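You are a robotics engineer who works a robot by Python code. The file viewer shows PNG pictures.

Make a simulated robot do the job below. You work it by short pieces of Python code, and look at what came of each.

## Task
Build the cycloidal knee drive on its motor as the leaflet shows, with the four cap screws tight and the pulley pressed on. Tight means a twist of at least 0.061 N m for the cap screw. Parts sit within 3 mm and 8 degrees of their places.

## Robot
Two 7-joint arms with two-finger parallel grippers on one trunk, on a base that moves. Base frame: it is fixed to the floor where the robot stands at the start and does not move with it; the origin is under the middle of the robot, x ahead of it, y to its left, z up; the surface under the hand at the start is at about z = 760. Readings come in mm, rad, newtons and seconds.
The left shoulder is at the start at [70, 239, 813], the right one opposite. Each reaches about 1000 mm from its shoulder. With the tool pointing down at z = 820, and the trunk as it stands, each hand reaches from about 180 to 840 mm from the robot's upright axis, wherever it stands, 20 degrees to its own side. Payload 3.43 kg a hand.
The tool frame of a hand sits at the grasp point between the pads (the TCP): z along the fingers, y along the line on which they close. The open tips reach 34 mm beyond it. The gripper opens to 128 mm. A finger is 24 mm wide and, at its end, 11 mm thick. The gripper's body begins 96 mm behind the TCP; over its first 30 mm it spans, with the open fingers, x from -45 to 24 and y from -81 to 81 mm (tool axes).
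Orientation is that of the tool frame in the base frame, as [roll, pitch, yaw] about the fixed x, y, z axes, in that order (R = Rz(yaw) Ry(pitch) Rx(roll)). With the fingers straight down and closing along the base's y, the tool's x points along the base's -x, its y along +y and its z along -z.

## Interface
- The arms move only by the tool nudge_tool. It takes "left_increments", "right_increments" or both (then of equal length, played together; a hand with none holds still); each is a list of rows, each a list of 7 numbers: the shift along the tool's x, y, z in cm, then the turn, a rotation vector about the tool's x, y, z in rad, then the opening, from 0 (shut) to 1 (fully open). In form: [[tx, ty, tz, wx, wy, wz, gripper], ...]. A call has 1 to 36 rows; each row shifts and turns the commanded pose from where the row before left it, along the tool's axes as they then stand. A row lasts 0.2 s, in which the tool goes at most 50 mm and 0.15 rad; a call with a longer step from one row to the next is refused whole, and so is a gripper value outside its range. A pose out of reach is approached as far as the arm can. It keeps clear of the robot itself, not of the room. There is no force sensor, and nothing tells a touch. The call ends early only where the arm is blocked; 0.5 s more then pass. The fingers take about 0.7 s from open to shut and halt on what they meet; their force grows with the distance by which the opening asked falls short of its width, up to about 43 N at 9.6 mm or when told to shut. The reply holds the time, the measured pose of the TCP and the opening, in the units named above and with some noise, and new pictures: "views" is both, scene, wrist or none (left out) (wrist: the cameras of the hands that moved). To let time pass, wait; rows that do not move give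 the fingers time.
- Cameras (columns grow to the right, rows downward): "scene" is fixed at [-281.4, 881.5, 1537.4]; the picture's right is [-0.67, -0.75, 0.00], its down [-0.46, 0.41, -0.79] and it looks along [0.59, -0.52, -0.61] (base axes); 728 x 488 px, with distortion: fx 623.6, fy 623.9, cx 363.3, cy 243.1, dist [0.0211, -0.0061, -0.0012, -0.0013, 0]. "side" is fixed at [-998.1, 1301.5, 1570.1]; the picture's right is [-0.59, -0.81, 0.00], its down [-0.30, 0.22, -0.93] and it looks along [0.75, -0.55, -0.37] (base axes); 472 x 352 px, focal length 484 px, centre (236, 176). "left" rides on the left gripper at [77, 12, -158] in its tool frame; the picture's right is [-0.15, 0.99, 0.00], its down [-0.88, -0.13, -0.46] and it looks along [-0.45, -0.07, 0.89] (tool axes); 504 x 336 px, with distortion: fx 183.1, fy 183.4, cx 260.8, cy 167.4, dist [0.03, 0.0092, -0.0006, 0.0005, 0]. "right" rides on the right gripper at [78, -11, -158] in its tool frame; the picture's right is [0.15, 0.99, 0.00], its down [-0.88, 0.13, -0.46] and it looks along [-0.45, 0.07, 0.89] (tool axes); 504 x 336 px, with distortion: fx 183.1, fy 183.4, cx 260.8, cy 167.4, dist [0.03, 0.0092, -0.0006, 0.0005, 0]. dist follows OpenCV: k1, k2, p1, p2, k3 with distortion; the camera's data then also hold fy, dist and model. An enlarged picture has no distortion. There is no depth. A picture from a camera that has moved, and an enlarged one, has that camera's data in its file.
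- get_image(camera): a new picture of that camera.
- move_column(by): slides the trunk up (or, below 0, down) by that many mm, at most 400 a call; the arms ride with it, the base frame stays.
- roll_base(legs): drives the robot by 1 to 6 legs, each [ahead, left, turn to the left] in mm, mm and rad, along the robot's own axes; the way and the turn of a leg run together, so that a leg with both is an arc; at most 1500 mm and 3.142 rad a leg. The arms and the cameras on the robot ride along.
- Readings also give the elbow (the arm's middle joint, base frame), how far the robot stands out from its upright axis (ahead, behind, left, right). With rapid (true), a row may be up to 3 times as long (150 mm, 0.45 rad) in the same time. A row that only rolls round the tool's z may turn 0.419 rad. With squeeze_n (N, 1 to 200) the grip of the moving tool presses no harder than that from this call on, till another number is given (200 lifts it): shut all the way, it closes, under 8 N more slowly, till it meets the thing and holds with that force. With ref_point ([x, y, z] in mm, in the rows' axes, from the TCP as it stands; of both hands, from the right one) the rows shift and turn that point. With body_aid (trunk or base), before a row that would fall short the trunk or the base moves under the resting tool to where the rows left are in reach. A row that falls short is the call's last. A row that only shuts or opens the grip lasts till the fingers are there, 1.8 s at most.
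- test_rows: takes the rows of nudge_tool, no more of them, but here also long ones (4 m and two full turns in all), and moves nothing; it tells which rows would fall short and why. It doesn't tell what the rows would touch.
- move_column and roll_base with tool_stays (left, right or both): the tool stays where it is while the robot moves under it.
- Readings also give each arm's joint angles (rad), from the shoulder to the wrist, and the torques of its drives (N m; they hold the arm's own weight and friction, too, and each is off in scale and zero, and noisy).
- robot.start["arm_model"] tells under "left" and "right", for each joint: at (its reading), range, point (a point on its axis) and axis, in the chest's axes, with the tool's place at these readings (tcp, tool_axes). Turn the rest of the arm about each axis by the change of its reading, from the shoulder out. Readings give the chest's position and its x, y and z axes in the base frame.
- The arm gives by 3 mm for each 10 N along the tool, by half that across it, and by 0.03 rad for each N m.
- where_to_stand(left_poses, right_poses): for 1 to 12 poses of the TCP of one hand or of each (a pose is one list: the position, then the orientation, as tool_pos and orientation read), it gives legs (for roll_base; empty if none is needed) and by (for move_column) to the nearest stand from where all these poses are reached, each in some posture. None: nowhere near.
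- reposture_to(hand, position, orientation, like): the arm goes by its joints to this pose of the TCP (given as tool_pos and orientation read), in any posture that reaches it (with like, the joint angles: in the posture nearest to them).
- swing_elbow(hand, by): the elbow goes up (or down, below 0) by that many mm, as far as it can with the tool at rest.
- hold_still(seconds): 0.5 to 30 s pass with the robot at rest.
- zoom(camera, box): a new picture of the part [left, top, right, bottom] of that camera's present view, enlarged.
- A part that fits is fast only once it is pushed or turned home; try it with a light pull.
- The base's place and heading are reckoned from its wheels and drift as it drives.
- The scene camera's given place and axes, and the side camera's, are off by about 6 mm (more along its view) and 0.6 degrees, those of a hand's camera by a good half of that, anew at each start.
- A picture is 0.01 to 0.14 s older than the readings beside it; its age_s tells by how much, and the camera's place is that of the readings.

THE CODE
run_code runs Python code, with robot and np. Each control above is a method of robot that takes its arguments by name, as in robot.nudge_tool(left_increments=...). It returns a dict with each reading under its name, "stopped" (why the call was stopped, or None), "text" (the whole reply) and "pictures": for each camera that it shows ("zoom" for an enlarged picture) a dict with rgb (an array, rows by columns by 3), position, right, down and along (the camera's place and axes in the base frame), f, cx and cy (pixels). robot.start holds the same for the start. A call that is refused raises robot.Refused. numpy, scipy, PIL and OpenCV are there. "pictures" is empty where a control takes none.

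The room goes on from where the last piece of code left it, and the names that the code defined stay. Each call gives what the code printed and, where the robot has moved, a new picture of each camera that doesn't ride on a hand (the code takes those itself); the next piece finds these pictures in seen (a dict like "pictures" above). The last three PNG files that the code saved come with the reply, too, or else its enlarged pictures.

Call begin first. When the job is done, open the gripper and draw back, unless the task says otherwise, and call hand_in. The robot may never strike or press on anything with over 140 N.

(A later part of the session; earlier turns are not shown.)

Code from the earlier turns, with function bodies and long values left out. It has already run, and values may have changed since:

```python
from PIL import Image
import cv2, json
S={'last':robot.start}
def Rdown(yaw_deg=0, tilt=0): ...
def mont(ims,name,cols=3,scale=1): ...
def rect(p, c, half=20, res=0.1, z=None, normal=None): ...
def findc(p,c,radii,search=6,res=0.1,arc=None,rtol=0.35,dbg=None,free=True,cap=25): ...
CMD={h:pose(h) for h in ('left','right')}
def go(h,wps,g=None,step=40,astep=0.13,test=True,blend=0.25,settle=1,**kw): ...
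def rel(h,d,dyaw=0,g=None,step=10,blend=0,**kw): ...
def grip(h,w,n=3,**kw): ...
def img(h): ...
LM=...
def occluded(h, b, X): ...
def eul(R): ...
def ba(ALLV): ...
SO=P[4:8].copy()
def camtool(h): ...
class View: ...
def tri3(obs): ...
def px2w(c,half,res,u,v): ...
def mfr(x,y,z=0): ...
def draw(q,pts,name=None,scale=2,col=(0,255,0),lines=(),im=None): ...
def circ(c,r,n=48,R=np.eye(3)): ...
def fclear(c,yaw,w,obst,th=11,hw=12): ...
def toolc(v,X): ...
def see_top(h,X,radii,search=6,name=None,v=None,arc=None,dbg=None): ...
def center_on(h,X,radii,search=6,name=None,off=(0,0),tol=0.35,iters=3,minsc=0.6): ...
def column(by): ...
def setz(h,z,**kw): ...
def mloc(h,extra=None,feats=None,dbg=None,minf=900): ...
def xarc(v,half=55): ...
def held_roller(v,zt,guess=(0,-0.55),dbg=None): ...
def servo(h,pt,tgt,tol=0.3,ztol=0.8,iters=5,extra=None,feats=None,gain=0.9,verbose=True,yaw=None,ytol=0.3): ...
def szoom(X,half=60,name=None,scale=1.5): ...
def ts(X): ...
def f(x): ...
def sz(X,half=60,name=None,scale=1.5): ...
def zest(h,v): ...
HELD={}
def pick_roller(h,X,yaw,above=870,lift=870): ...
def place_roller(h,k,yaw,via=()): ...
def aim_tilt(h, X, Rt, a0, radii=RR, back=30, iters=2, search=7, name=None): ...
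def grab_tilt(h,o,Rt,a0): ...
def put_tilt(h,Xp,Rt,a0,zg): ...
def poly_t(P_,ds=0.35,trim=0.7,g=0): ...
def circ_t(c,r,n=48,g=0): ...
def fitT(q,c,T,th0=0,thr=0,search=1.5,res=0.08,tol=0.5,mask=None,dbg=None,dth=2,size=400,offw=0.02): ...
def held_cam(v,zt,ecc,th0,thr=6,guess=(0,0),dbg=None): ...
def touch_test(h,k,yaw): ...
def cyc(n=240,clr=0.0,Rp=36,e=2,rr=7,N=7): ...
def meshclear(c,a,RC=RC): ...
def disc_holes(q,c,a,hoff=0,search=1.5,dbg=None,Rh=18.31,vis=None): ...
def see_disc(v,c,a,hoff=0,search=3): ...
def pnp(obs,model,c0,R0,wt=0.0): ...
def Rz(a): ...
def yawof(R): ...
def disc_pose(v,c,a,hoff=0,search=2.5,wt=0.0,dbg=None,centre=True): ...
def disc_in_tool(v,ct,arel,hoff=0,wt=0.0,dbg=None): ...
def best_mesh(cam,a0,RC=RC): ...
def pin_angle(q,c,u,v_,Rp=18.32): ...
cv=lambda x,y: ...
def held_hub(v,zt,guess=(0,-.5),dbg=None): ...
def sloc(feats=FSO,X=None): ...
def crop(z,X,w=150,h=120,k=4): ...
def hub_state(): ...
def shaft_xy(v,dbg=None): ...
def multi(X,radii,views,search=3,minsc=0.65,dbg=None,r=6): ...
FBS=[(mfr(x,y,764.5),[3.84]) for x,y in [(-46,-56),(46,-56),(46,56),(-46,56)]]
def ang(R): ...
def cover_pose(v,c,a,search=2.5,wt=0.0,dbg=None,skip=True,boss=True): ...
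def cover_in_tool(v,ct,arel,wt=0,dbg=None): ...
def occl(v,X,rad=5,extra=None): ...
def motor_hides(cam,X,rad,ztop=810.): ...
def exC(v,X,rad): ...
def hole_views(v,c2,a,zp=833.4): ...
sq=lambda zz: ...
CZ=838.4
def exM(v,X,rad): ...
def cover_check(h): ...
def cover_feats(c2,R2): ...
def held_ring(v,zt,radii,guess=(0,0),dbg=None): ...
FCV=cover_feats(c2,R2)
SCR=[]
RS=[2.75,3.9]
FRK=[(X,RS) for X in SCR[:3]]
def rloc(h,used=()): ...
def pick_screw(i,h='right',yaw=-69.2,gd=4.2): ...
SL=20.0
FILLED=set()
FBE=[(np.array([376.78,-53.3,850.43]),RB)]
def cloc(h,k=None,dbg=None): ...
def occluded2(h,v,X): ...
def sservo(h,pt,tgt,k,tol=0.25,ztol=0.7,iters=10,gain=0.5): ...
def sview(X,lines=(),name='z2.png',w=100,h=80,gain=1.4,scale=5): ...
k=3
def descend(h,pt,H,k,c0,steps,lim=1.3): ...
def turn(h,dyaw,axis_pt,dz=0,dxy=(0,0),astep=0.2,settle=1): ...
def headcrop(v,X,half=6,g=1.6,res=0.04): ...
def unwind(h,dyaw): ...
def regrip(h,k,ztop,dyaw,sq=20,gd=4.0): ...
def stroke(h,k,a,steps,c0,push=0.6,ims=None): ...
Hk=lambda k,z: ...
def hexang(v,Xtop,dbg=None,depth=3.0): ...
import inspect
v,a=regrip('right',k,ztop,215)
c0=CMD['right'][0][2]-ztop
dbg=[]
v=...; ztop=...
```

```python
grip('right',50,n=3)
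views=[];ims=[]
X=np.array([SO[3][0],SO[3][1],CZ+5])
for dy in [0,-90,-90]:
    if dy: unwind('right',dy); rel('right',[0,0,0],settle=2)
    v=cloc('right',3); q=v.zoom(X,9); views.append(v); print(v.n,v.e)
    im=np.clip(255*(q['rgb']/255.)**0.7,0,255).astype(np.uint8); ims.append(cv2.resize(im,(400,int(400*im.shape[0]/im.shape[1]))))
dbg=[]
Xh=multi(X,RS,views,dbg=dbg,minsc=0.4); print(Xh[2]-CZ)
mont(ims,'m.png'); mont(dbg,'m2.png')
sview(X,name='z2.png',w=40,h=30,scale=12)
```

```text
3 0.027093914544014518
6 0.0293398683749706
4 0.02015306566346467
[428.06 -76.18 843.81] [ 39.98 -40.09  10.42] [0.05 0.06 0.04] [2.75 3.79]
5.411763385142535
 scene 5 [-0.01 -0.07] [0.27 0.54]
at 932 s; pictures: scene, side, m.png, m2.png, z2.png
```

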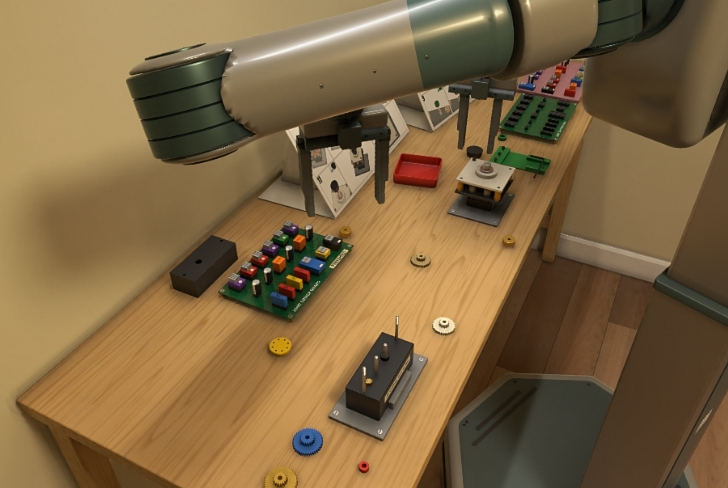

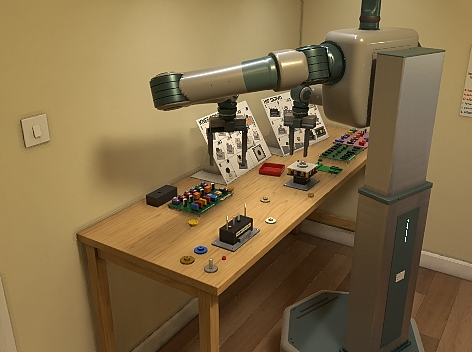

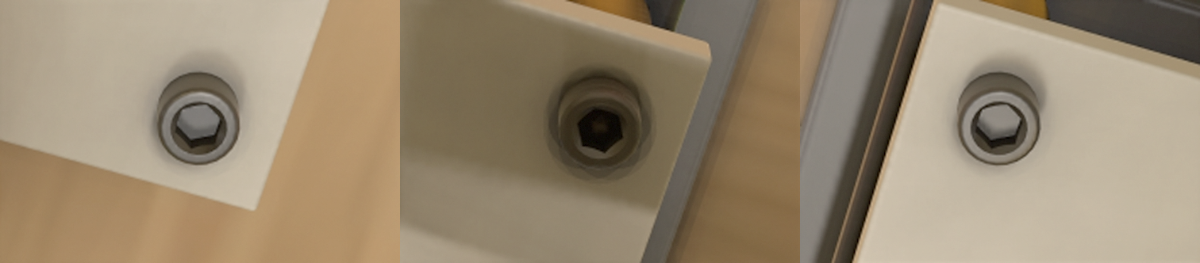

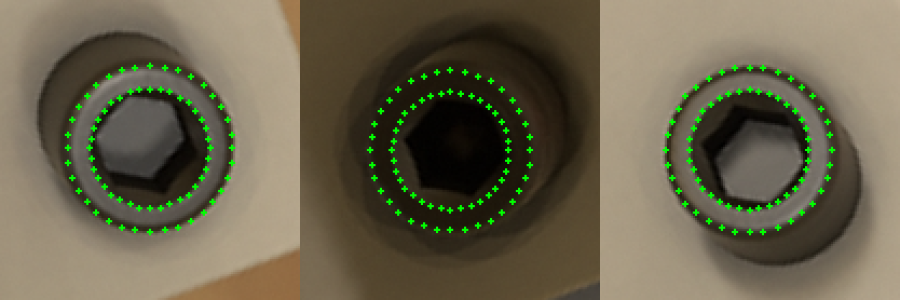

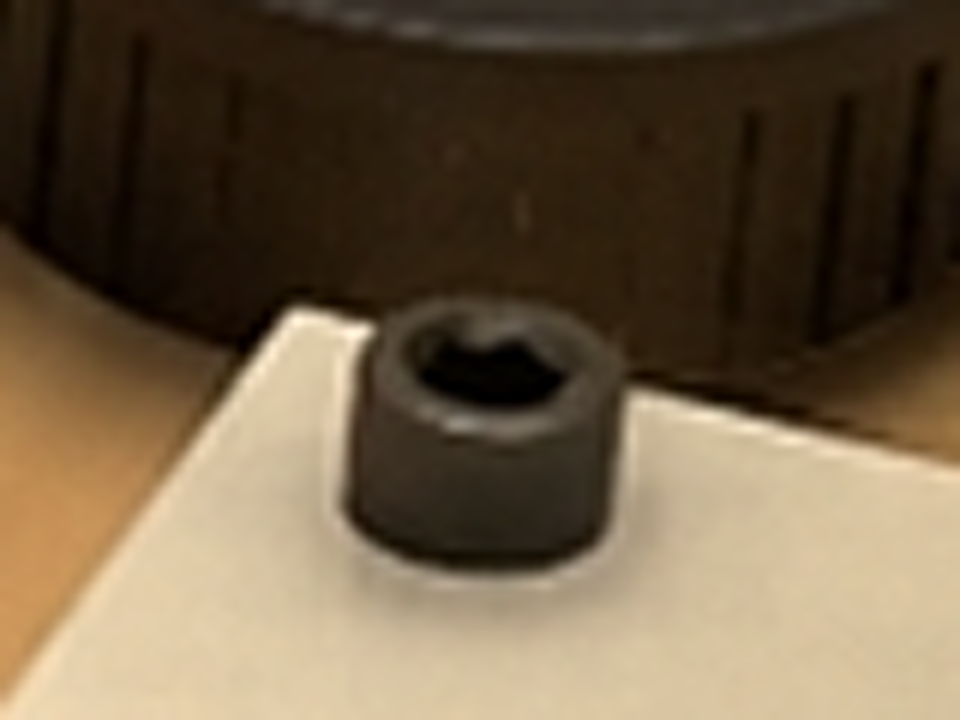

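```python
ztop=Xh[2]
unwind('right',300); grip('right',16,n=3)
p,R=CMD['right']; print(p,yawof(R))
rel('right',[0,0,-18],settle=2)
v,a=regrip('right',k,ztop,0); c0=CMD['right'][0][2]-ztop
dbg=[]
v,ztop=stroke('right',k,a,[-30,-30,-30,-32],c0,push=0.3)
print('   hex',hexang(v,Hk(k,ztop),dbg))
v,ztop=stroke('right',k,a,[-14],c0,push=0)
print('   hex',hexang(v,Hk(k,ztop),dbg))
v,ztop=stroke('right',k,a,[-30,-30,-30,-30,-30,-14],c0,push=0)
print('   hex',hexang(v,Hk(k,ztop),dbg))
v,ztop=stroke('right',k,a,[-14],c0,push=0)
print('   hex',hexang(v,Hk(k,ztop),dbg))
mont(dbg,'m.png',cols=4)
```

```text
[428.66 -76.46 898.8 ] 58.99131794064768
  servo n 4 0.018 [-1.03 -0.99 -9.2 ]
  servo n 4 0.013 [ 0.45 -0.2  -3.11]
  servo n 4 0.017 [ 0.38 -0.23  0.11]
  servo n 4 0.015 [ 0.18 -0.32  0.  ]
 regrip w 6.4 [ 0.4   0.36 32.34]
29.7 yaw lag 0.71 head [0.16 0.08] 5.38 lag 0.34 6 -1.855 0.01 6.2
-0.2 yaw lag 0.85 head [ 0.23 -0.26] 5.77 lag 0.79 4 -1.361 0.02 6.2
-30.5 yaw lag 0.52 head [ 0.09 -0.07] 5.27 lag 0.36 3 -0.866 0.03 6.2
-62.3 yaw lag 0.72 head [ 0.02 -0.12] 5.23 lag 0.39 3 -0.349 0.04 6.6
   hex (np.float64(3.9), array([ 0.04, -0.16]), 0.97)
-76.6 yaw lag 0.44 head [-0.01 -0.31] 5.17 lag 0.36 3 -0.124 0.03 6.6
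   hex (np.float64(50.0), array([-0.03, -0.22]), 0.89)
-106.4 yaw lag 0.6 head [ 0.09 -0.1 ] 5.35 lag 0.61 3 0.361 0.05 6.4
-136.6 yaw lag 0.43 head [-0.47 -0.65] 5.33 lag 0.65 5 0.853 -0.05 6.3
-166.4 yaw lag 0.57 head [-1.33 -0.38] 5.22 lag 0.61 4 1.321 0.07 6.6
163.5 yaw lag 0.53 head [-1.16  0.17] 5.24 lag 0.7 4 1.794 -0.04 6.4
133.6 yaw lag 0.58 head [-0.36  0.26] 5.31 lag 0.83 3 2.299 0.03 6.5
119.6 yaw lag 0.62 head [-0.35  0.33] 5.36 lag 0.91 3 2.512 0.02 6.9
   hex (np.float64(27.0), array([-0.47,  0.14]), 0.89)
105.6 yaw lag 0.6 head [-0.42  1.04] 5.25 lag 0.83 4 2.731 -0.03 6.9
   hex (np.float64(33.2), array([ 0.01, -0.85]), 0.67)
at 962 s; pictures: scene, side, m.png
```

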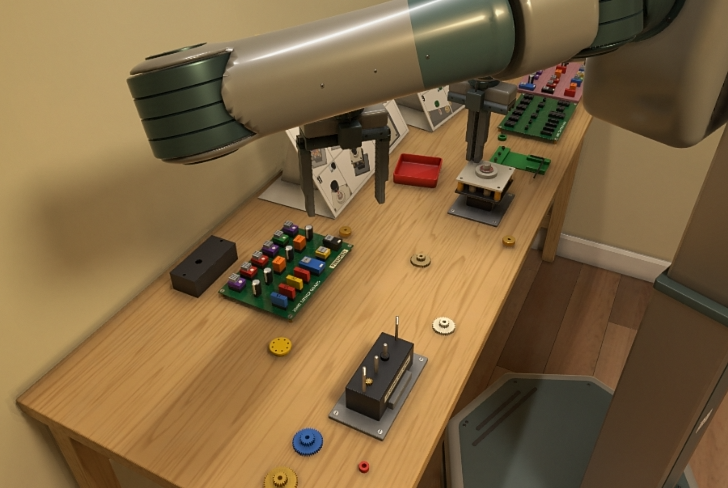

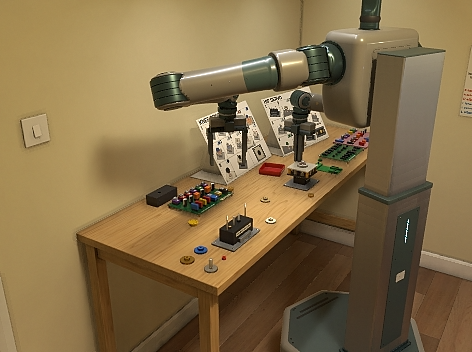

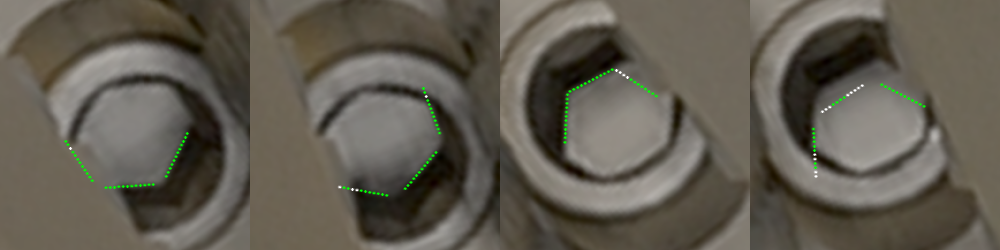

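```python
def hexm(k,ztop,dbg=None,h='right'):
    v=cloc(h,k); X=Hk(k,ztop); v.zoom(X,6); r=hexang(v,X,dbg); print('   hexm',round(yawof(v.tcp()[1]),1),r); return r[0]
ztop=CZ+5.25
dbg=[]
grip('right',24,n=3); rel('right',[0,0,2.5],settle=0)
unwind('right',12); rel('right',[0,0,0],settle=2); hexm(k,ztop,dbg)
unwind('right',180); rel('right',[0,0,0],settle=2); hexm(k,ztop,dbg)
rel('right',[0,0,-2.5],settle=0)
v,a=regrip('right',k,ztop,45,sq=20,gd=4.5); c0=CMD['right'][0][2]-ztop
v,_=stroke('right',k,a,[-15,-15,-15],c0,push=0)
grip('right',24,n=3); hexm(k,ztop,dbg)
mont(dbg,'m.png',cols=4)
```

```text
hexm 117.2 (np.float64(27.6), array([-0.05,  0.08]), 0.96)
   hexm -62.8 (np.float64(28.7), array([-0.01, -0.  ]), 0.97)
  servo n 3 0.017 [-0.47 -0.86 -2.71]
  servo n 3 0.02 [-0.05 -0.74 -0.76]
  servo n 3 0.023 [ 0.13 -0.06  0.57]
  servo n 3 0.025 [-1.18  0.36 -0.74]
  servo n 3 0.017 [ 0.22  0.12 -0.13]
 regrip w 7.2 [-0.25  0.38 31.13]
-32.3 yaw lag 0.75 head [ 0.49 -0.34] 5.36 lag 0.14 3 -0.82 0.01 7.0
-47.5 yaw lag 0.49 head [-0.1   0.06] 5.42 lag 0.24 3 -0.565 0.04 7.0
-62.3 yaw lag 0.68 head [-0.28  0.54] 5.45 lag 0.3 3 -0.332 0.02 7.3
   hexm -62.6 (np.float64(27.8), array([ 0.09, -0.22]), 0.98)
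at 981 s; pictures: scene, side, m.png
```

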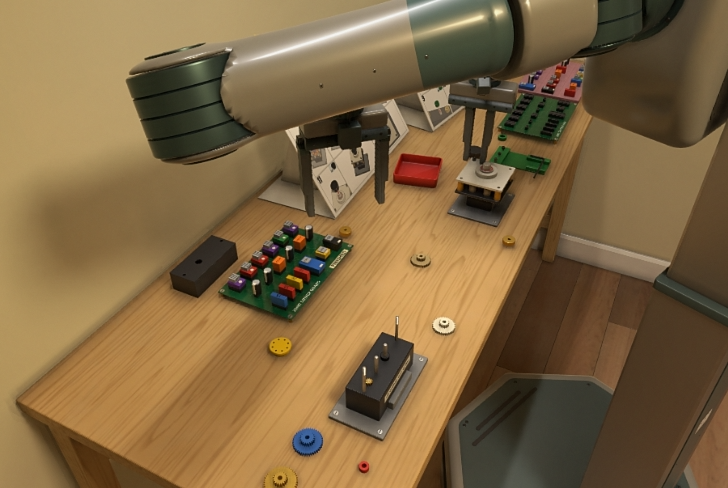

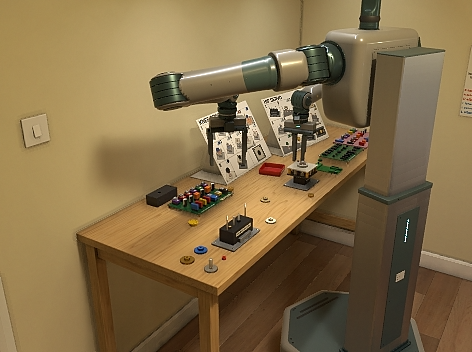

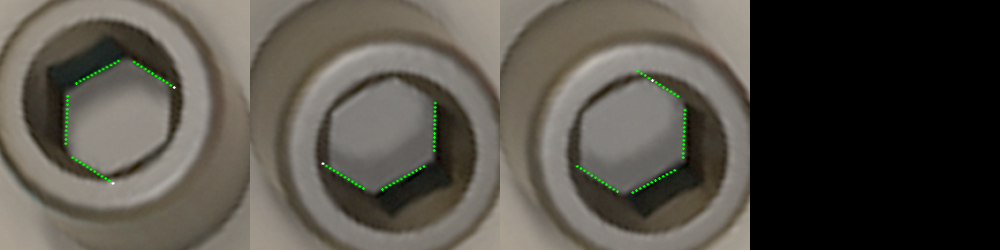

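```python
v,a=regrip('right',k,ztop,0,sq=20,gd=4.5)
z0=v.tcp()[0][2]; cz0=CMD['right'][0][2]; r0=S['last']['right_tool_pos'][2]
print(S['last']['right_joint torques'])
for i in range(8):
    rel('right',[0,0,1.2],step=1.2,settle=2)
    v=cloc('right',k); z=v.tcp()[0][2]
    print('cmd',round(CMD['right'][0][2]-cz0,2),'moved',round(z-z0,2),'read',round(S['last']['right_tool_pos'][2]-r0,2),'F~',round((CMD['right'][0][2]-cz0-(z-z0))/0.3,1),v.n,round(v.e,3),S['last']['right_grip_width'],S['last']['right_joint torques'])
    if z-z0>1.8: break
rel('right',[0,0,-(CMD['right'][0][2]-cz0-(z-z0))],step=2,settle=1)
grip('right',24,n=3)
```

```text
servo n 3 0.012 [ 0.95  0.14 -2.05]
  servo n 3 0.018 [ 0.8  -0.46 -0.95]
  servo n 3 0.011 [ 0.46  0.75 -0.  ]
  servo n 3 0.015 [ 0.11 -0.64 -0.  ]
  servo n 3 0.013 [-0.18 -0.43  0.09]
  servo n 3 0.012 [-0.2  -0.49  0.04]
  servo n 3 0.008 [ 0.13 -0.1  -0.07]
 regrip w 7.4 [ 0.13  0.37 31.79]
[22.22, 0.7, 8.45, 3.26, -0.23, -0.08, -0.07]
cmd 1.2 moved -0.01 read 0.0 F~ 4.0 3 0.008 7.4 [23.22, 0.52, 9.12, 3.64, -0.23, 0.02, -0.06]
cmd 2.4 moved 0.02 read 0.0 F~ 7.9 3 0.012 7.4 [24.14, 0.9, 9.9, 3.96, -0.25, 0.0, -0.07]
cmd 3.6 moved -0.05 read 0.0 F~ 12.2 3 0.006 7.4 [25.45, 0.75, 10.65, 4.45, -0.29, 0.1, -0.06]
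cmd 4.8 moved -0.03 read 0.1 F~ 16.1 3 0.006 7.4 [27.69, 1.13, 12.11, 5.99, -0.35, 0.26, -0.01]
cmd 6.0 moved 0.4 read 1.0 F~ 18.7 3 0.01 7.0 [28.37, 0.51, 12.31, 5.86, -0.33, 0.17, -0.05]
cmd 7.2 moved 0.7 read 1.4 F~ 21.7 3 0.01 6.9 [29.47, 0.36, 12.67, 6.04, -0.43, 0.08, -0.03]
cmd 8.4 moved 8.0 read 8.2 F~ 1.3 3 0.005 0.0 [20.91, 0.95, 7.69, 3.92, -0.04, 0.04, -0.04]
at 997 s; pictures: scene, side, 3096_zoom.png, 3097_zoom.png, 3098_zoom.png
```

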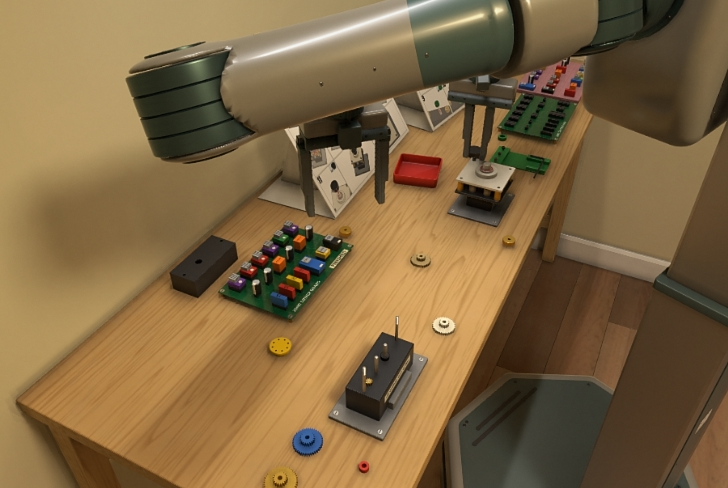

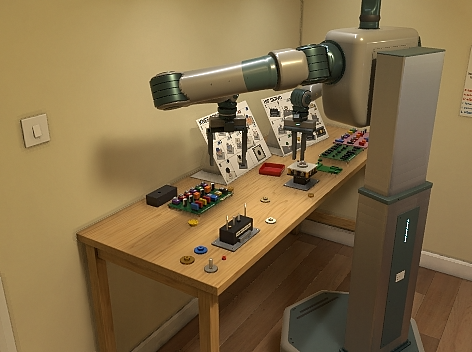

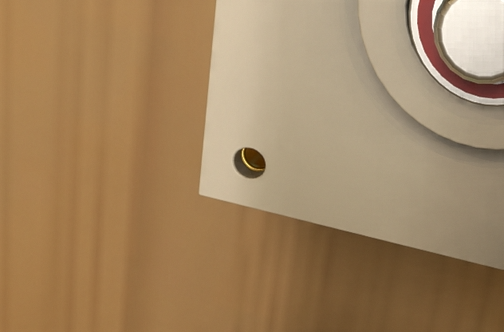

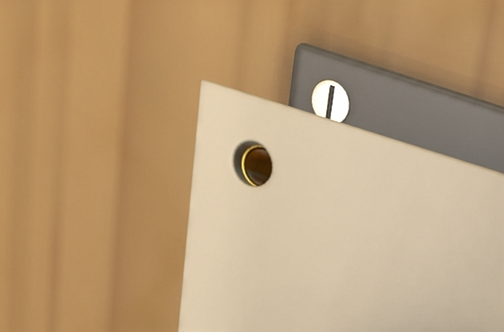

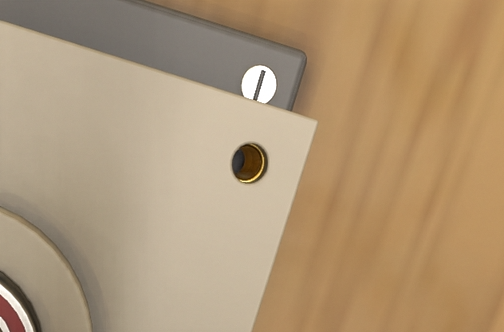

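```python
dbg=[]
hexm(k,ztop,dbg)
rel('right',[0,0,-7.5],settle=0)
v,a=regrip('right',k,ztop,60,sq=32,gd=4.5); c0=CMD['right'][0][2]-ztop
v,_=stroke('right',k,a,[-20,-20,-20],c0,push=0)
grip('right',24,n=3); hexm(k,ztop,dbg)
mont(dbg,'m.png',cols=4)
```

```text
hexm -62.6 (np.float64(27.6), array([ 0.05, -0.17]), 0.98)
  servo n 4 0.031 [ 0.12  0.97 -3.19]
  servo n 4 0.06 [-0.26  0.22 -1.78]
  servo n 4 0.039 [-0.21 -0.33 -0.4 ]
 regrip w 7.1 [ 0.08  0.38 31.28]
-22.5 yaw lag 0.5 head [ 0.29 -0.15] 5.22 lag 0.01 3 -0.983 0.01 7.0
-42.2 yaw lag 0.76 head [-0.24  0.24] 5.23 lag 0.07 3 -0.661 0.03 6.9
-62.4 yaw lag 0.64 head [-0.58  1.11] 5.11 lag -0.01 3 -0.333 0.0 7.1
   hexm -62.6 (np.float64(31.8), array([ 0.01, -0.02]), 0.94)
at 1008 s; pictures: scene, side, m.png
```

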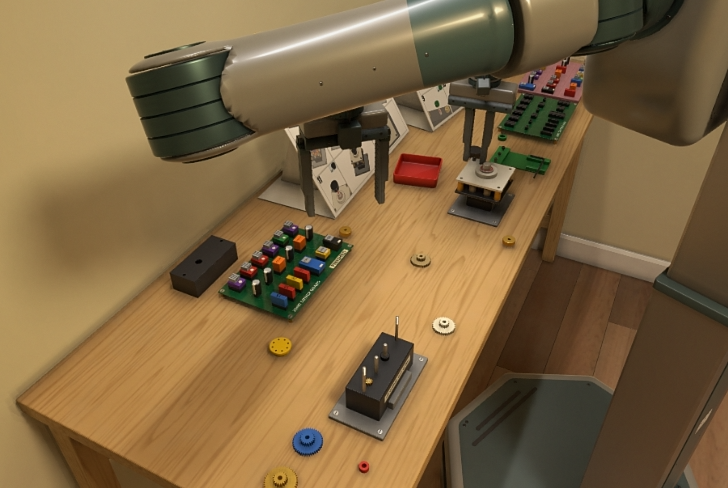

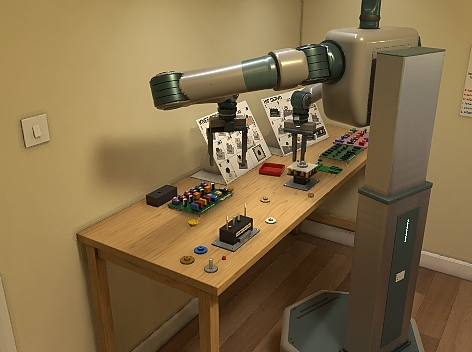

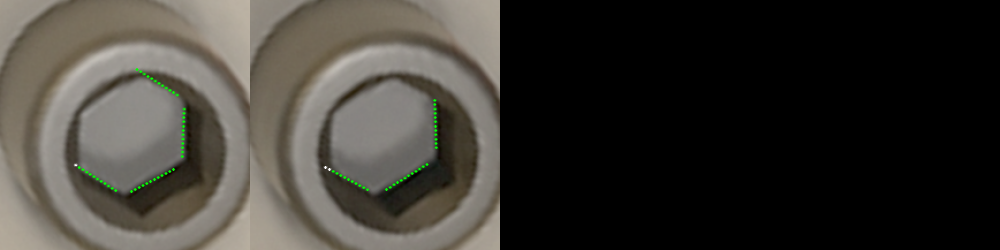

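```python
def hexim(k,ztop,h='right',n=2):
    ims=[];an=[]
    for i in range(n):
        v=cloc(h,k); X=Hk(k,ztop); q=v.zoom(X,6); an.append(hexang(v,X)[0])
        ims.append(rect(q,X,5.5,0.025).astype(float))
    im=np.mean(ims,0); im=np.clip(255*(im/im.max())**0.7,0,255).astype(np.uint8); print('  hex',round(yawof(v.tcp()[1]),1),an); return im
ims=[hexim(k,ztop)]
v,a=regrip('right',k,ztop,30,sq=32,gd=4.5); c0=CMD['right'][0][2]-ztop
v,_=stroke('right',k,a,[-10,-10,-10],c0,push=0)
grip('right',24,n=3); ims.append(hexim(k,ztop))
mont(ims,'m.png',cols=4)
```

```text
hex -62.6 [np.float64(31.7), np.float64(31.4)]
  servo n 3 0.022 [ 0.06 -0.24 -1.72]
  servo n 3 0.02 [ 0.29 -0.04 -0.7 ]
  servo n 3 0.017 [ 0.11 -0.01  0.23]
 regrip w 6.8 [-0.05  0.36 31.35]
-42.8 yaw lag 0.25 head [-0.29  0.27] 5.2 lag -0.03 3 -0.656 0.01 7.1
-52.8 yaw lag 0.16 head [-0.15  0.22] 5.21 lag 0.01 3 -0.489 -0.07 7.1
-62.6 yaw lag 0.41 head [ 0.02 -0.1 ] 5.29 lag 0.11 3 -0.333 -0.02 7.0
  hex -62.6 [np.float64(28.7), np.float64(27.6)]
at 1020 s; pictures: scene, side, m.png
```

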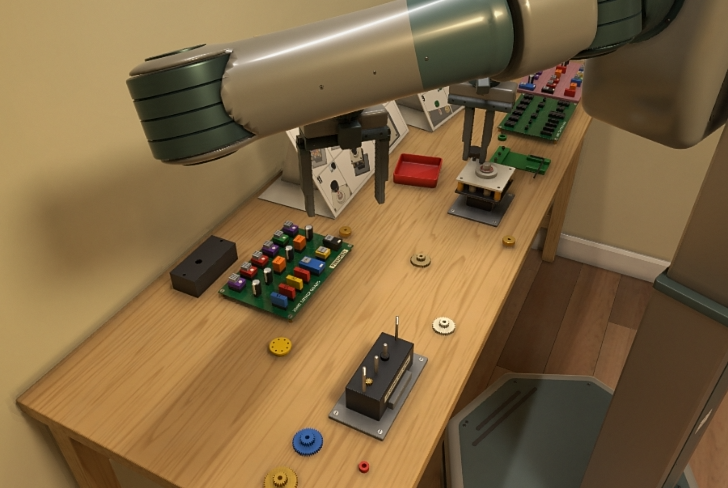

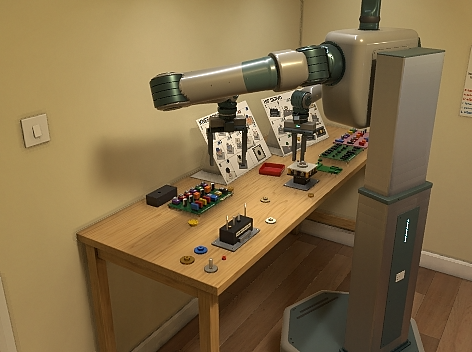

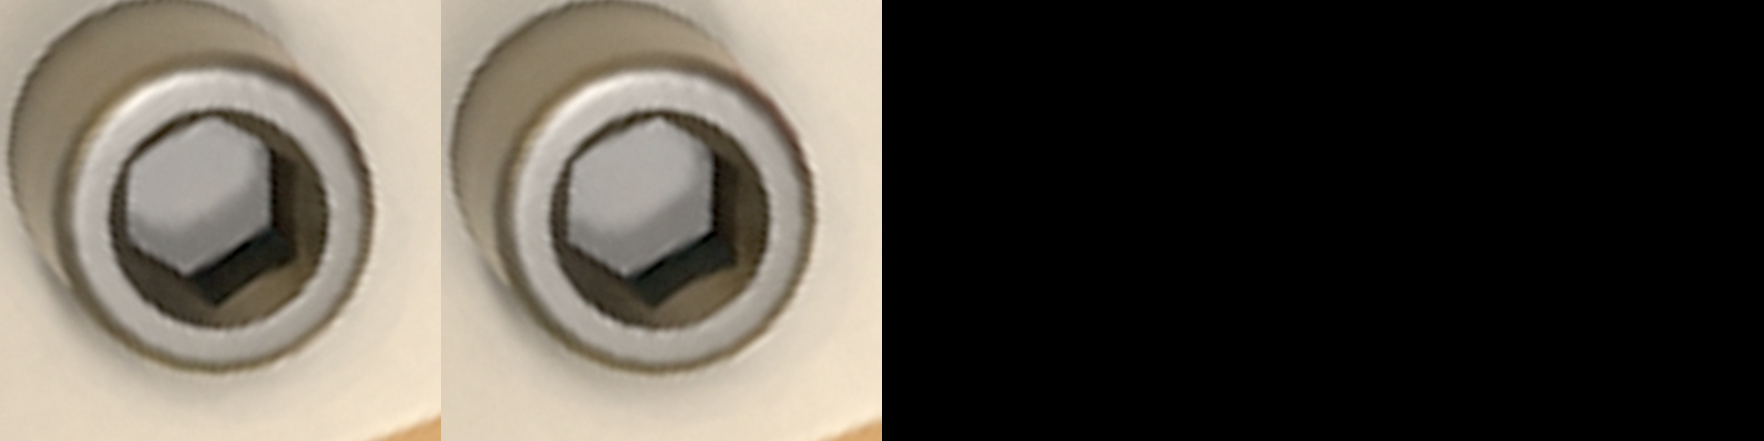

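```python
FILLED.add(3)
grip('right',50,n=2); rel('right',[0,0,28],settle=2)
views=[]
X=np.array([SO[3][0],SO[3][1],CZ+5.1])
for dy in [0,-90,-90]:
    if dy: unwind('right',dy); rel('right',[0,0,0],settle=2)
    v=cloc('right',3); q=v.zoom(X,9); views.append(v); print(v.n,v.e)
Xh=multi(X,RS,views,minsc=0.4); print(Xh[2]-CZ); HEADS={3:Xh}
unwind('right',173); rel('right',[0,0,15],settle=1)
print(FCV[0],FBS[0],FBE,LM['gring'],sep='\n')
print(SL, HELD)
```

```text
3 0.0049146545305497535
5 0.03001864696386051
4 0.01763970920155716
[428.06 -76.15 843.68] [ 39.98 -40.06  10.29] [0.06 0.07 0.05] [2.75 3.79]
5.284535586176844
(array([ 353.28, -104.58,  838.4 ]), [2.97])
(array([ 353.35, -121.61,  764.5 ]), [3.84])
[(array([376.78, -53.3 , 850.43]), [10.0, 12.42])]
(array([ 528.83, -318.13,  766.79]), [np.float64(6.547909267661476), np.float64(10.946697921669623)])
20.0 {'left': {'zt': np.float64(27.75930095652984), 'a': array([-0.78, -0.37, 27.76])}, 'right': {'zt': np.float64(32.140334551212504), 'a': array([-0.19,  0.38, 32.14])}}
at 1031 s; pictures: scene, side, 3237_zoom.png, 3238_zoom.png, 3239_zoom.png
```

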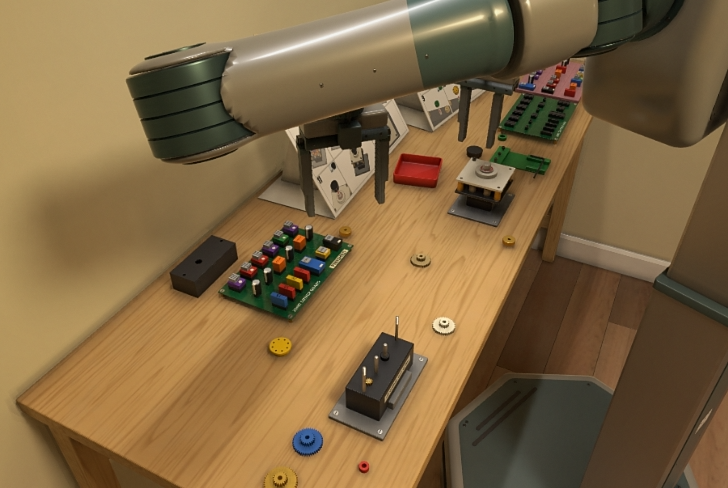

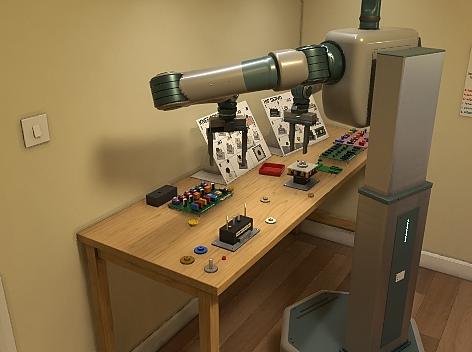

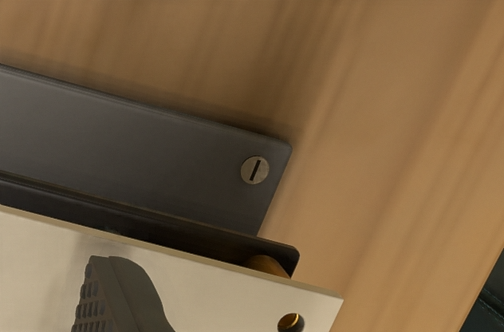

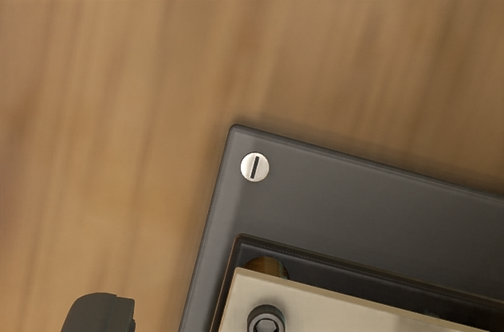

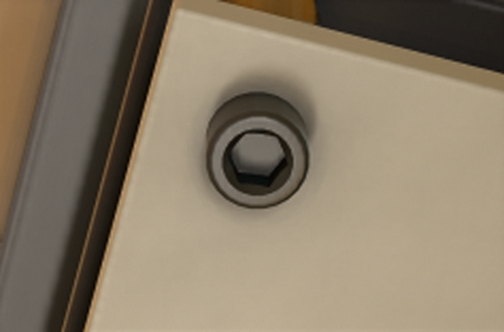

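```python
FX=[(HEADS[3],[2.75,3.79])]
def rloc(h,used=()):
    v=View(h); v.loc(FBS+[LM['gring']]+[f for i,f in enumerate(FCV) if i not in FILLED]+FX+[f for i,f in enumerate(FRK) if i not in used],skip=lambda s,c:occl(s,c,4,exM) or occluded(h,s.raw,c),minsc=0.7); return v
p,R=CMD['right']; print(p,yawof(R),S['last']['right_joint angles'])
go('right',[([p[0],p[1],925],Rdown(-69.2)),([SCR[1][0],SCR[1][1],925],Rdown(-69.2))],g=20/128,step=25)
v=pick_screw(1)
print(CMD['right'][0])
X=v.tcp()[0]+v.tcp()[1]@np.array([0,0,HELD['right']['zt']])
Image.fromarray(v.zoom(X,25)['rgb']).save('m.png')
sview(X-[0,0,10],name='z2.png',w=60,h=50,scale=8)
```

```text
[428.6  -77.18 914.42] -70.0086795782893 [1.292, 0.48, -1.777, 2.164, -1.977, 1.442, -0.183]
 aim 2 0.97 [-0.11 -0.04  0.  ] [-1.99 -1.2  17.43]
 aim 3 0.95 [-0.05  0.04  0.  ] [ 0.67  0.88 -0.69]
 aim 3 0.95 [-0.04  0.03  0.  ] [ 0.69  1.07 -1.07]
 aim 2 0.95 [0.   0.05 0.  ] [ 0.11 -0.72  0.04]
 aim 2 0.96 [0.01 0.09 0.  ] [ 0.51 -0.75  0.17]
 aim 2 0.95 [-0.05 -0.04  0.  ] [-0.72  0.03  0.71]
 aim 2 0.95 [-0.14 -0.04  0.  ] [-0.72  0.04 -0.03]
 w 7.1 zt 31.730309096721612
 held [ 0.51  0.28 31.73] [2.76 3.67] 0.68 7.1
[ 460.37 -204.14  849.84]
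 scene 5 [-0.01 -0.08] [0.28 0.46]
at 1045 s; pictures: scene, side, m.png, z2.png
```

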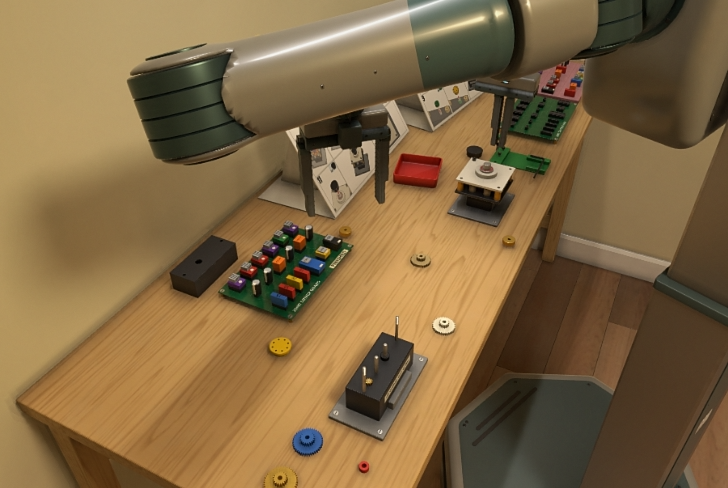

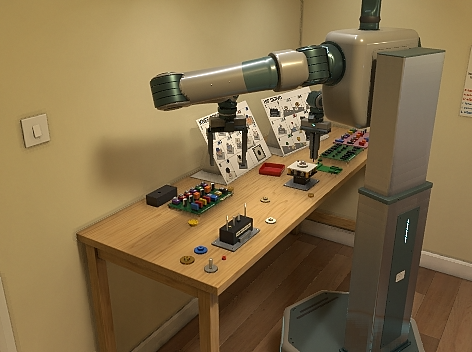

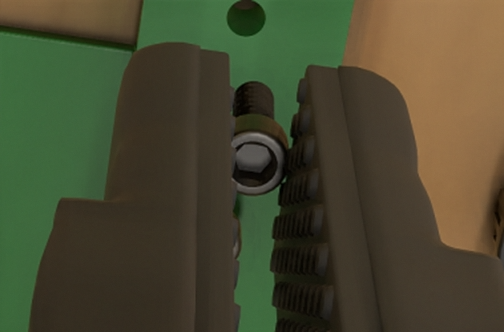

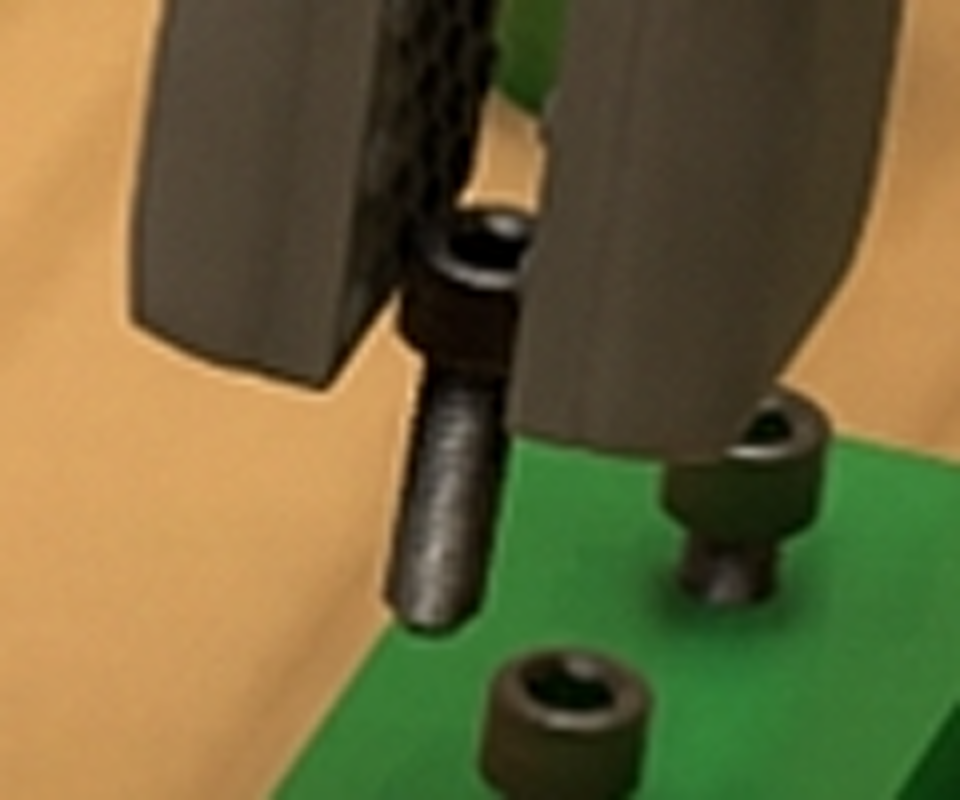

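```python
k=1; H=np.array([SO[k][0],SO[k][1],CZ]); zt=HELD['right']['zt']; a=HELD['right']['a']
p,R=CMD['right']
go('right',[([p[0],p[1],915],None),([H[0],H[1],915],Rdown(-20)),([H[0],H[1],CZ+zt+SL+12],Rdown(30))],step=20,settle=2)
def screw_overlay(k,pt,h='right'):
    v=cloc(h,k); p,R=v.tcp(); zt=HELD[h]['zt']; a_,rr,s=held_ring(v,zt,RS,HELD[h]['a'][:2]); print('held',a_,rr,s,v.n)
    top=p+R@a_; tip=p+R@pt; print('tip',tip-Hk(k,CZ))
    q=v.zoom(top-[0,0,8],14); q=dict(q); q['rgb']=(255*(q['rgb']/255.)**0.6).astype(np.uint8)
    draw(q,[],'m.png',scale=2,lines=[circ(top,3.79),circ(tip+[0,0,0.5],2.5),circ(Hk(k,CZ),2.97)])
    sview(top-[0,0,12],lines=[circ(top,3.79),circ(tip+[0,0,0.5],2.5),circ(Hk(k,CZ),2.97)],name='z2.png',w=50,h=55,scale=9)
    return v
pt=np.array([a[0],a[1],zt+SL])
v=screw_overlay(k,pt)
```

```text
held [ 0.64  0.26 31.73] [2.91 4.01] 0.43 5
tip [-0.81  0.24 13.22]
 scene 5 [ 0.02 -0.16] [0.25 0.46]
at 1050 s; pictures: scene, side, m.png, z2.png
```

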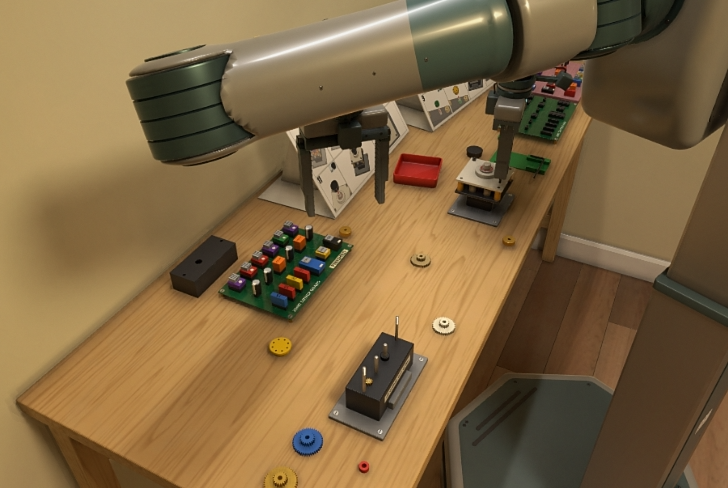

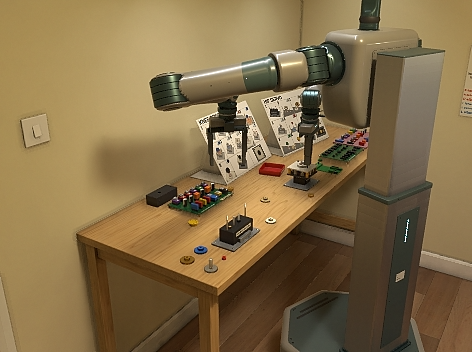

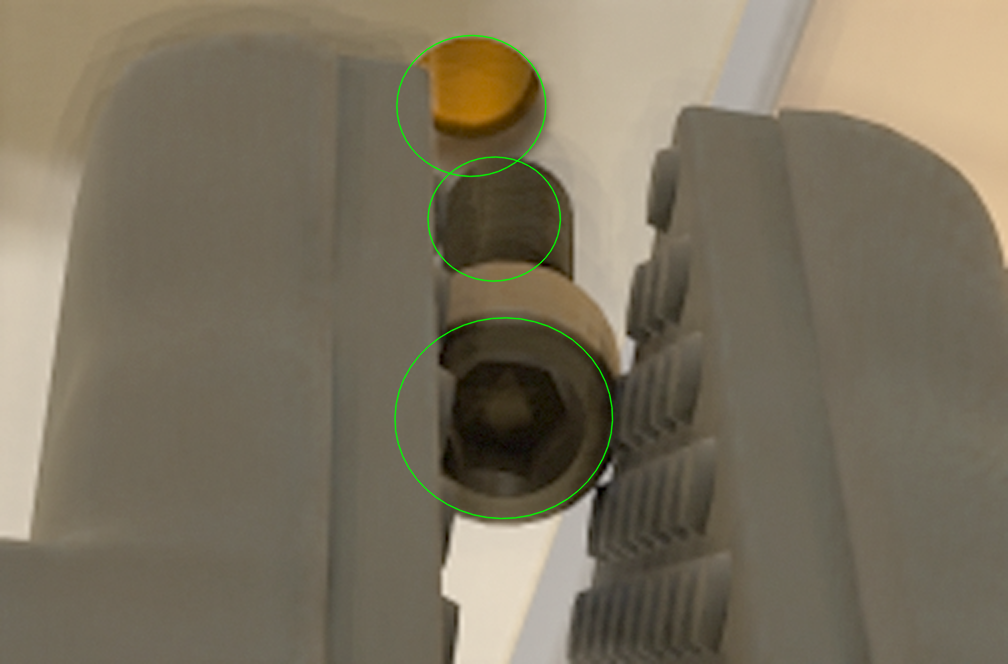

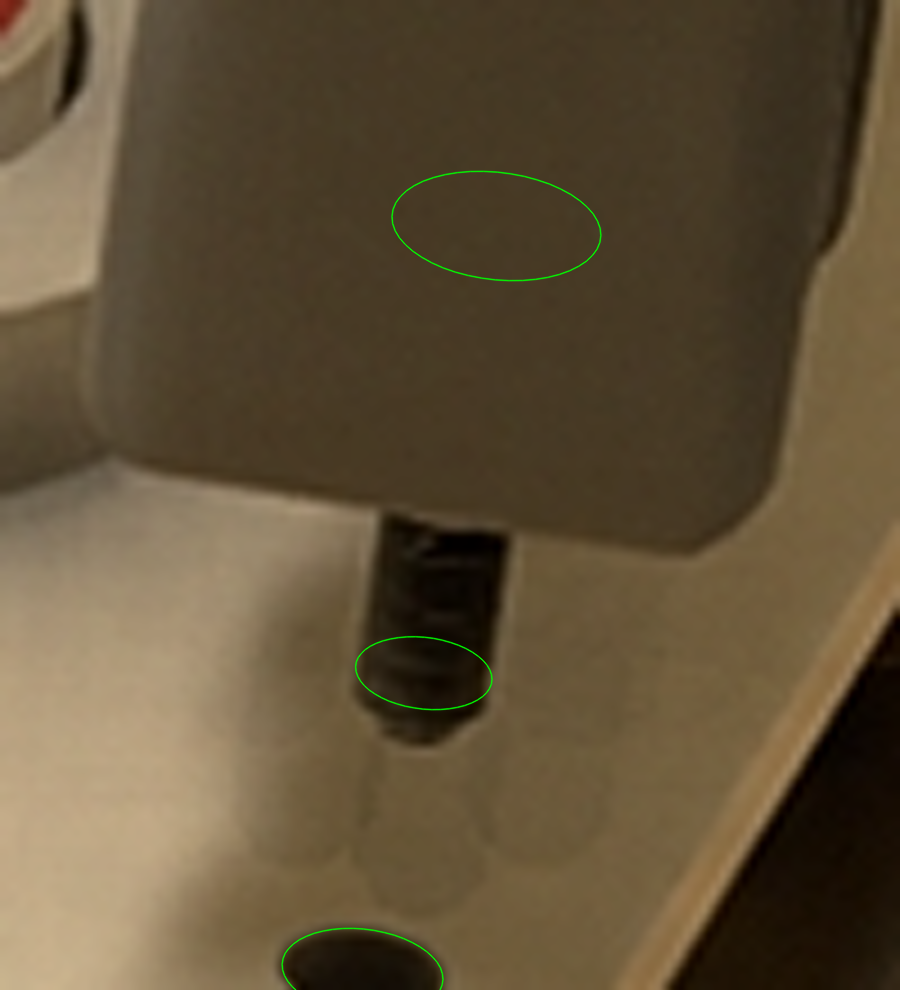

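```python
pt=np.array([a[0]+0.1,a[1]+0.4,zt+SL])
turn('right',30,pt)
v,d=sservo('right',pt,H+[0,0,3],k)
p,R=v.tcp(); c0=CMD['right'][0][2]-(p+R@pt)[2]+CZ
v,e=descend('right',pt,H,k,c0,[2,2,2,2,2,2,1.5,1.2,1.0,0.8,0.8])
print(S['last']['right_joint angles'])
```

```text
servo n 3 0.053 [  0.28  -1.38 -11.31]
  servo n 3 0.05 [-0.06 -0.95 -1.68]
  servo n 3 0.045 [ 0.39 -0.1  -0.85]
  servo n 3 0.046 [ 0.03 -0.29 -0.28]
  servo n 5 0.063 [0.38 0.3  0.5 ]
  servo n 3 0.046 [0.19 0.2  0.21]
  servo n 3 0.044 [0.04 0.19 0.12]
cmd 0.88 tip [-0.37 -0.76  1.18] lag 0.3 (array([ 0.62,  0.26, 31.73]), array([2.88, 4.01]), 0.43)
cmd -1.12 tip [ 0.19 -0.58 -1.01] lag 0.1 (array([ 0.63,  0.25, 31.73]), array([2.9 , 4.02]), 0.48)
cmd -3.12 tip [ 0.01  0.52 -2.69] lag 0.43 (array([ 0.63,  0.26, 31.73]), array([2.9 , 4.01]), 0.48)
cmd -5.12 tip [-0.32 -0.23 -4.96] lag 0.16 (array([ 0.6 ,  0.27, 31.73]), array([2.89, 4.03]), 0.44)
cmd -7.12 tip [ 0.04 -0.39 -7.07] lag 0.05 (array([ 0.61,  0.38, 31.73]), array([2.74, 3.98]), 0.41)
cmd -9.12 tip [ 0.45 -0.05 -8.95] lag 0.16 (array([ 0.6 ,  0.41, 31.73]), array([2.74, 3.98]), 0.39)
cmd -10.62 tip [ 0.48 -0.01 -9.64] lag 0.98 (array([ 0.37,  0.52, 31.73]), array([2.62, 3.76]), 0.4)
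cmd -11.82 tip [ -0.31  -0.13 -10.85] lag 0.96 (array([ 0.41,  0.52, 31.73]), array([2.63, 3.74]), 0.33)
cmd -12.82 tip [ -0.3    0.06 -11.61] lag 1.21 (array([ 0.76,  0.45, 31.73]), array([2.67, 3.97]), 0.34)
cmd -13.62 tip [ -0.3    0.06 -11.61] lag 2.01 (array([ 0.77,  0.45, 31.73]), array([2.68, 3.98]), 0.35)
[1.454, 0.171, -2.19, 2.272, -2.103, 1.185, -1.939]
at 1068 s; pictures: scene, side, 3408_zoom.png, 3409_zoom.png, 3410_zoom.png
```

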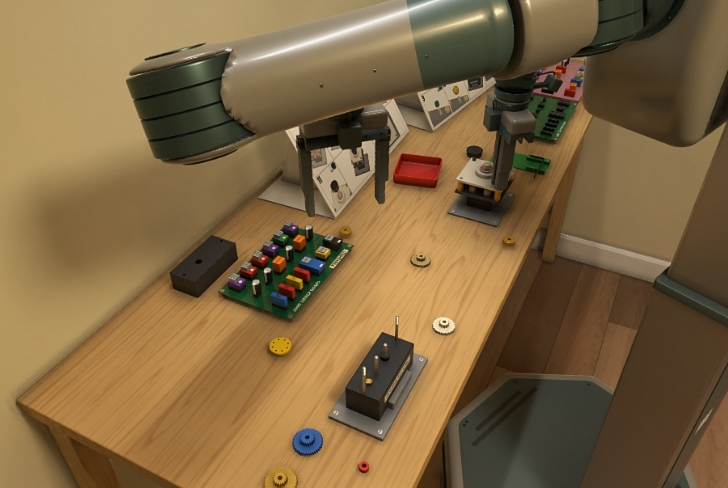

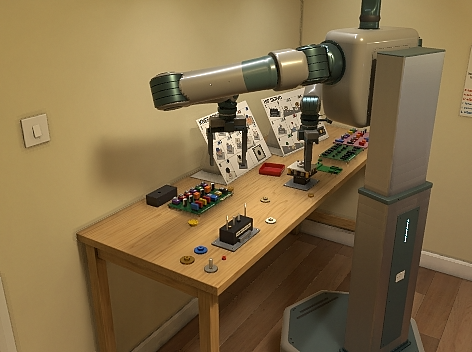

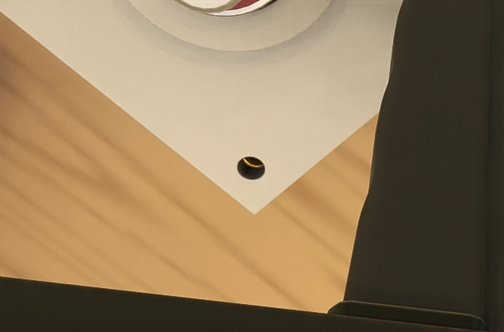

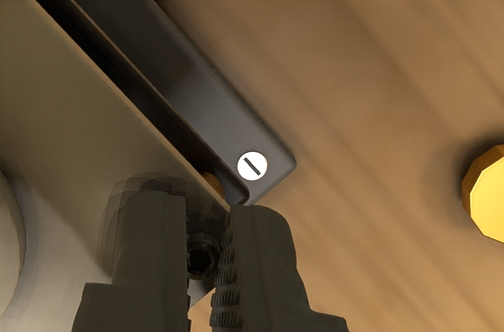

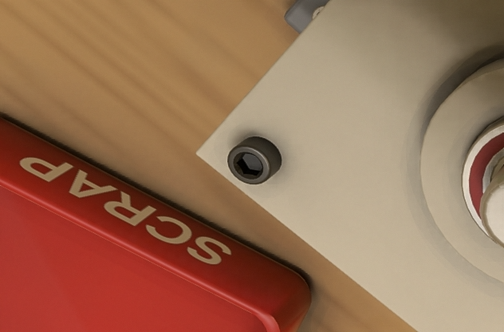

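```python
rel('right',[0,0,0.8],settle=0)
ah=np.array([a[0]+0.1,a[1]+0.15,zt]); ztop=CZ+SL-11.61
c0=CMD['right'][0][2]-ztop+1.2
v,ztop=stroke('right',k,ah,[-50,-50,-50,-50,-50,-50],c0,push=0)
def headz(k,ztop,h='right'):
    v=cloc(h,k); X=Hk(k,ztop); q=v.zoom(X,6); o,rr,s=findc(q,X,[2.75,3.79],search=1.5)
    c=np.array(q['position']); d=o-c; u=d[:2]/np.linalg.norm(d[:2]); t=((X-c)[:2]@u)/(d[:2]@u); z=c[2]+t*d[2]
    print('  headz',round(yawof(v.tcp()[1])),round(z-CZ,2),'side',round(float(np.cross(u,(o-X)[:2])),2),round(s,2),rr); return z,s
grip('right',20,n=3); headz(k,ztop)
print(S['last']['right_joint angles'])
```

```text
10.3 yaw lag 0.27 head [-0.04  0.1 ] 8.2 lag 1.12 4 -1.182 -0.03 7.1
-40.1 yaw lag -0.08 head [ 0.06 -0.  ] 7.97 lag 1.0 4 -0.401 -0.03 7.1
-89.9 yaw lag 0.09 head [-0.07  0.02] 8.29 lag 1.44 4 0.363 -0.01 7.1
-140.1 yaw lag -0.08 head [ 0.02 -0.16] 7.88 lag 1.14 6 1.197 -0.01 7.1
170.2 yaw lag 0.22 head [-0.1  -0.17] 7.71 lag 1.08 3 2.049 -0.02 7.1
120.1 yaw lag 0.16 head [-0.14 -0.01] 7.52 lag 1.0 3 2.84 -0.02 7.1
  headz 120 7.55 side 0.05 0.97 [2.78 3.7 ]
[0.799, 0.354, -1.492, 2.278, -2.274, 1.859, 2.836]
at 1081 s; pictures: scene, side, 3451_zoom.png, 3452_zoom.png, 3453_zoom.png
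```

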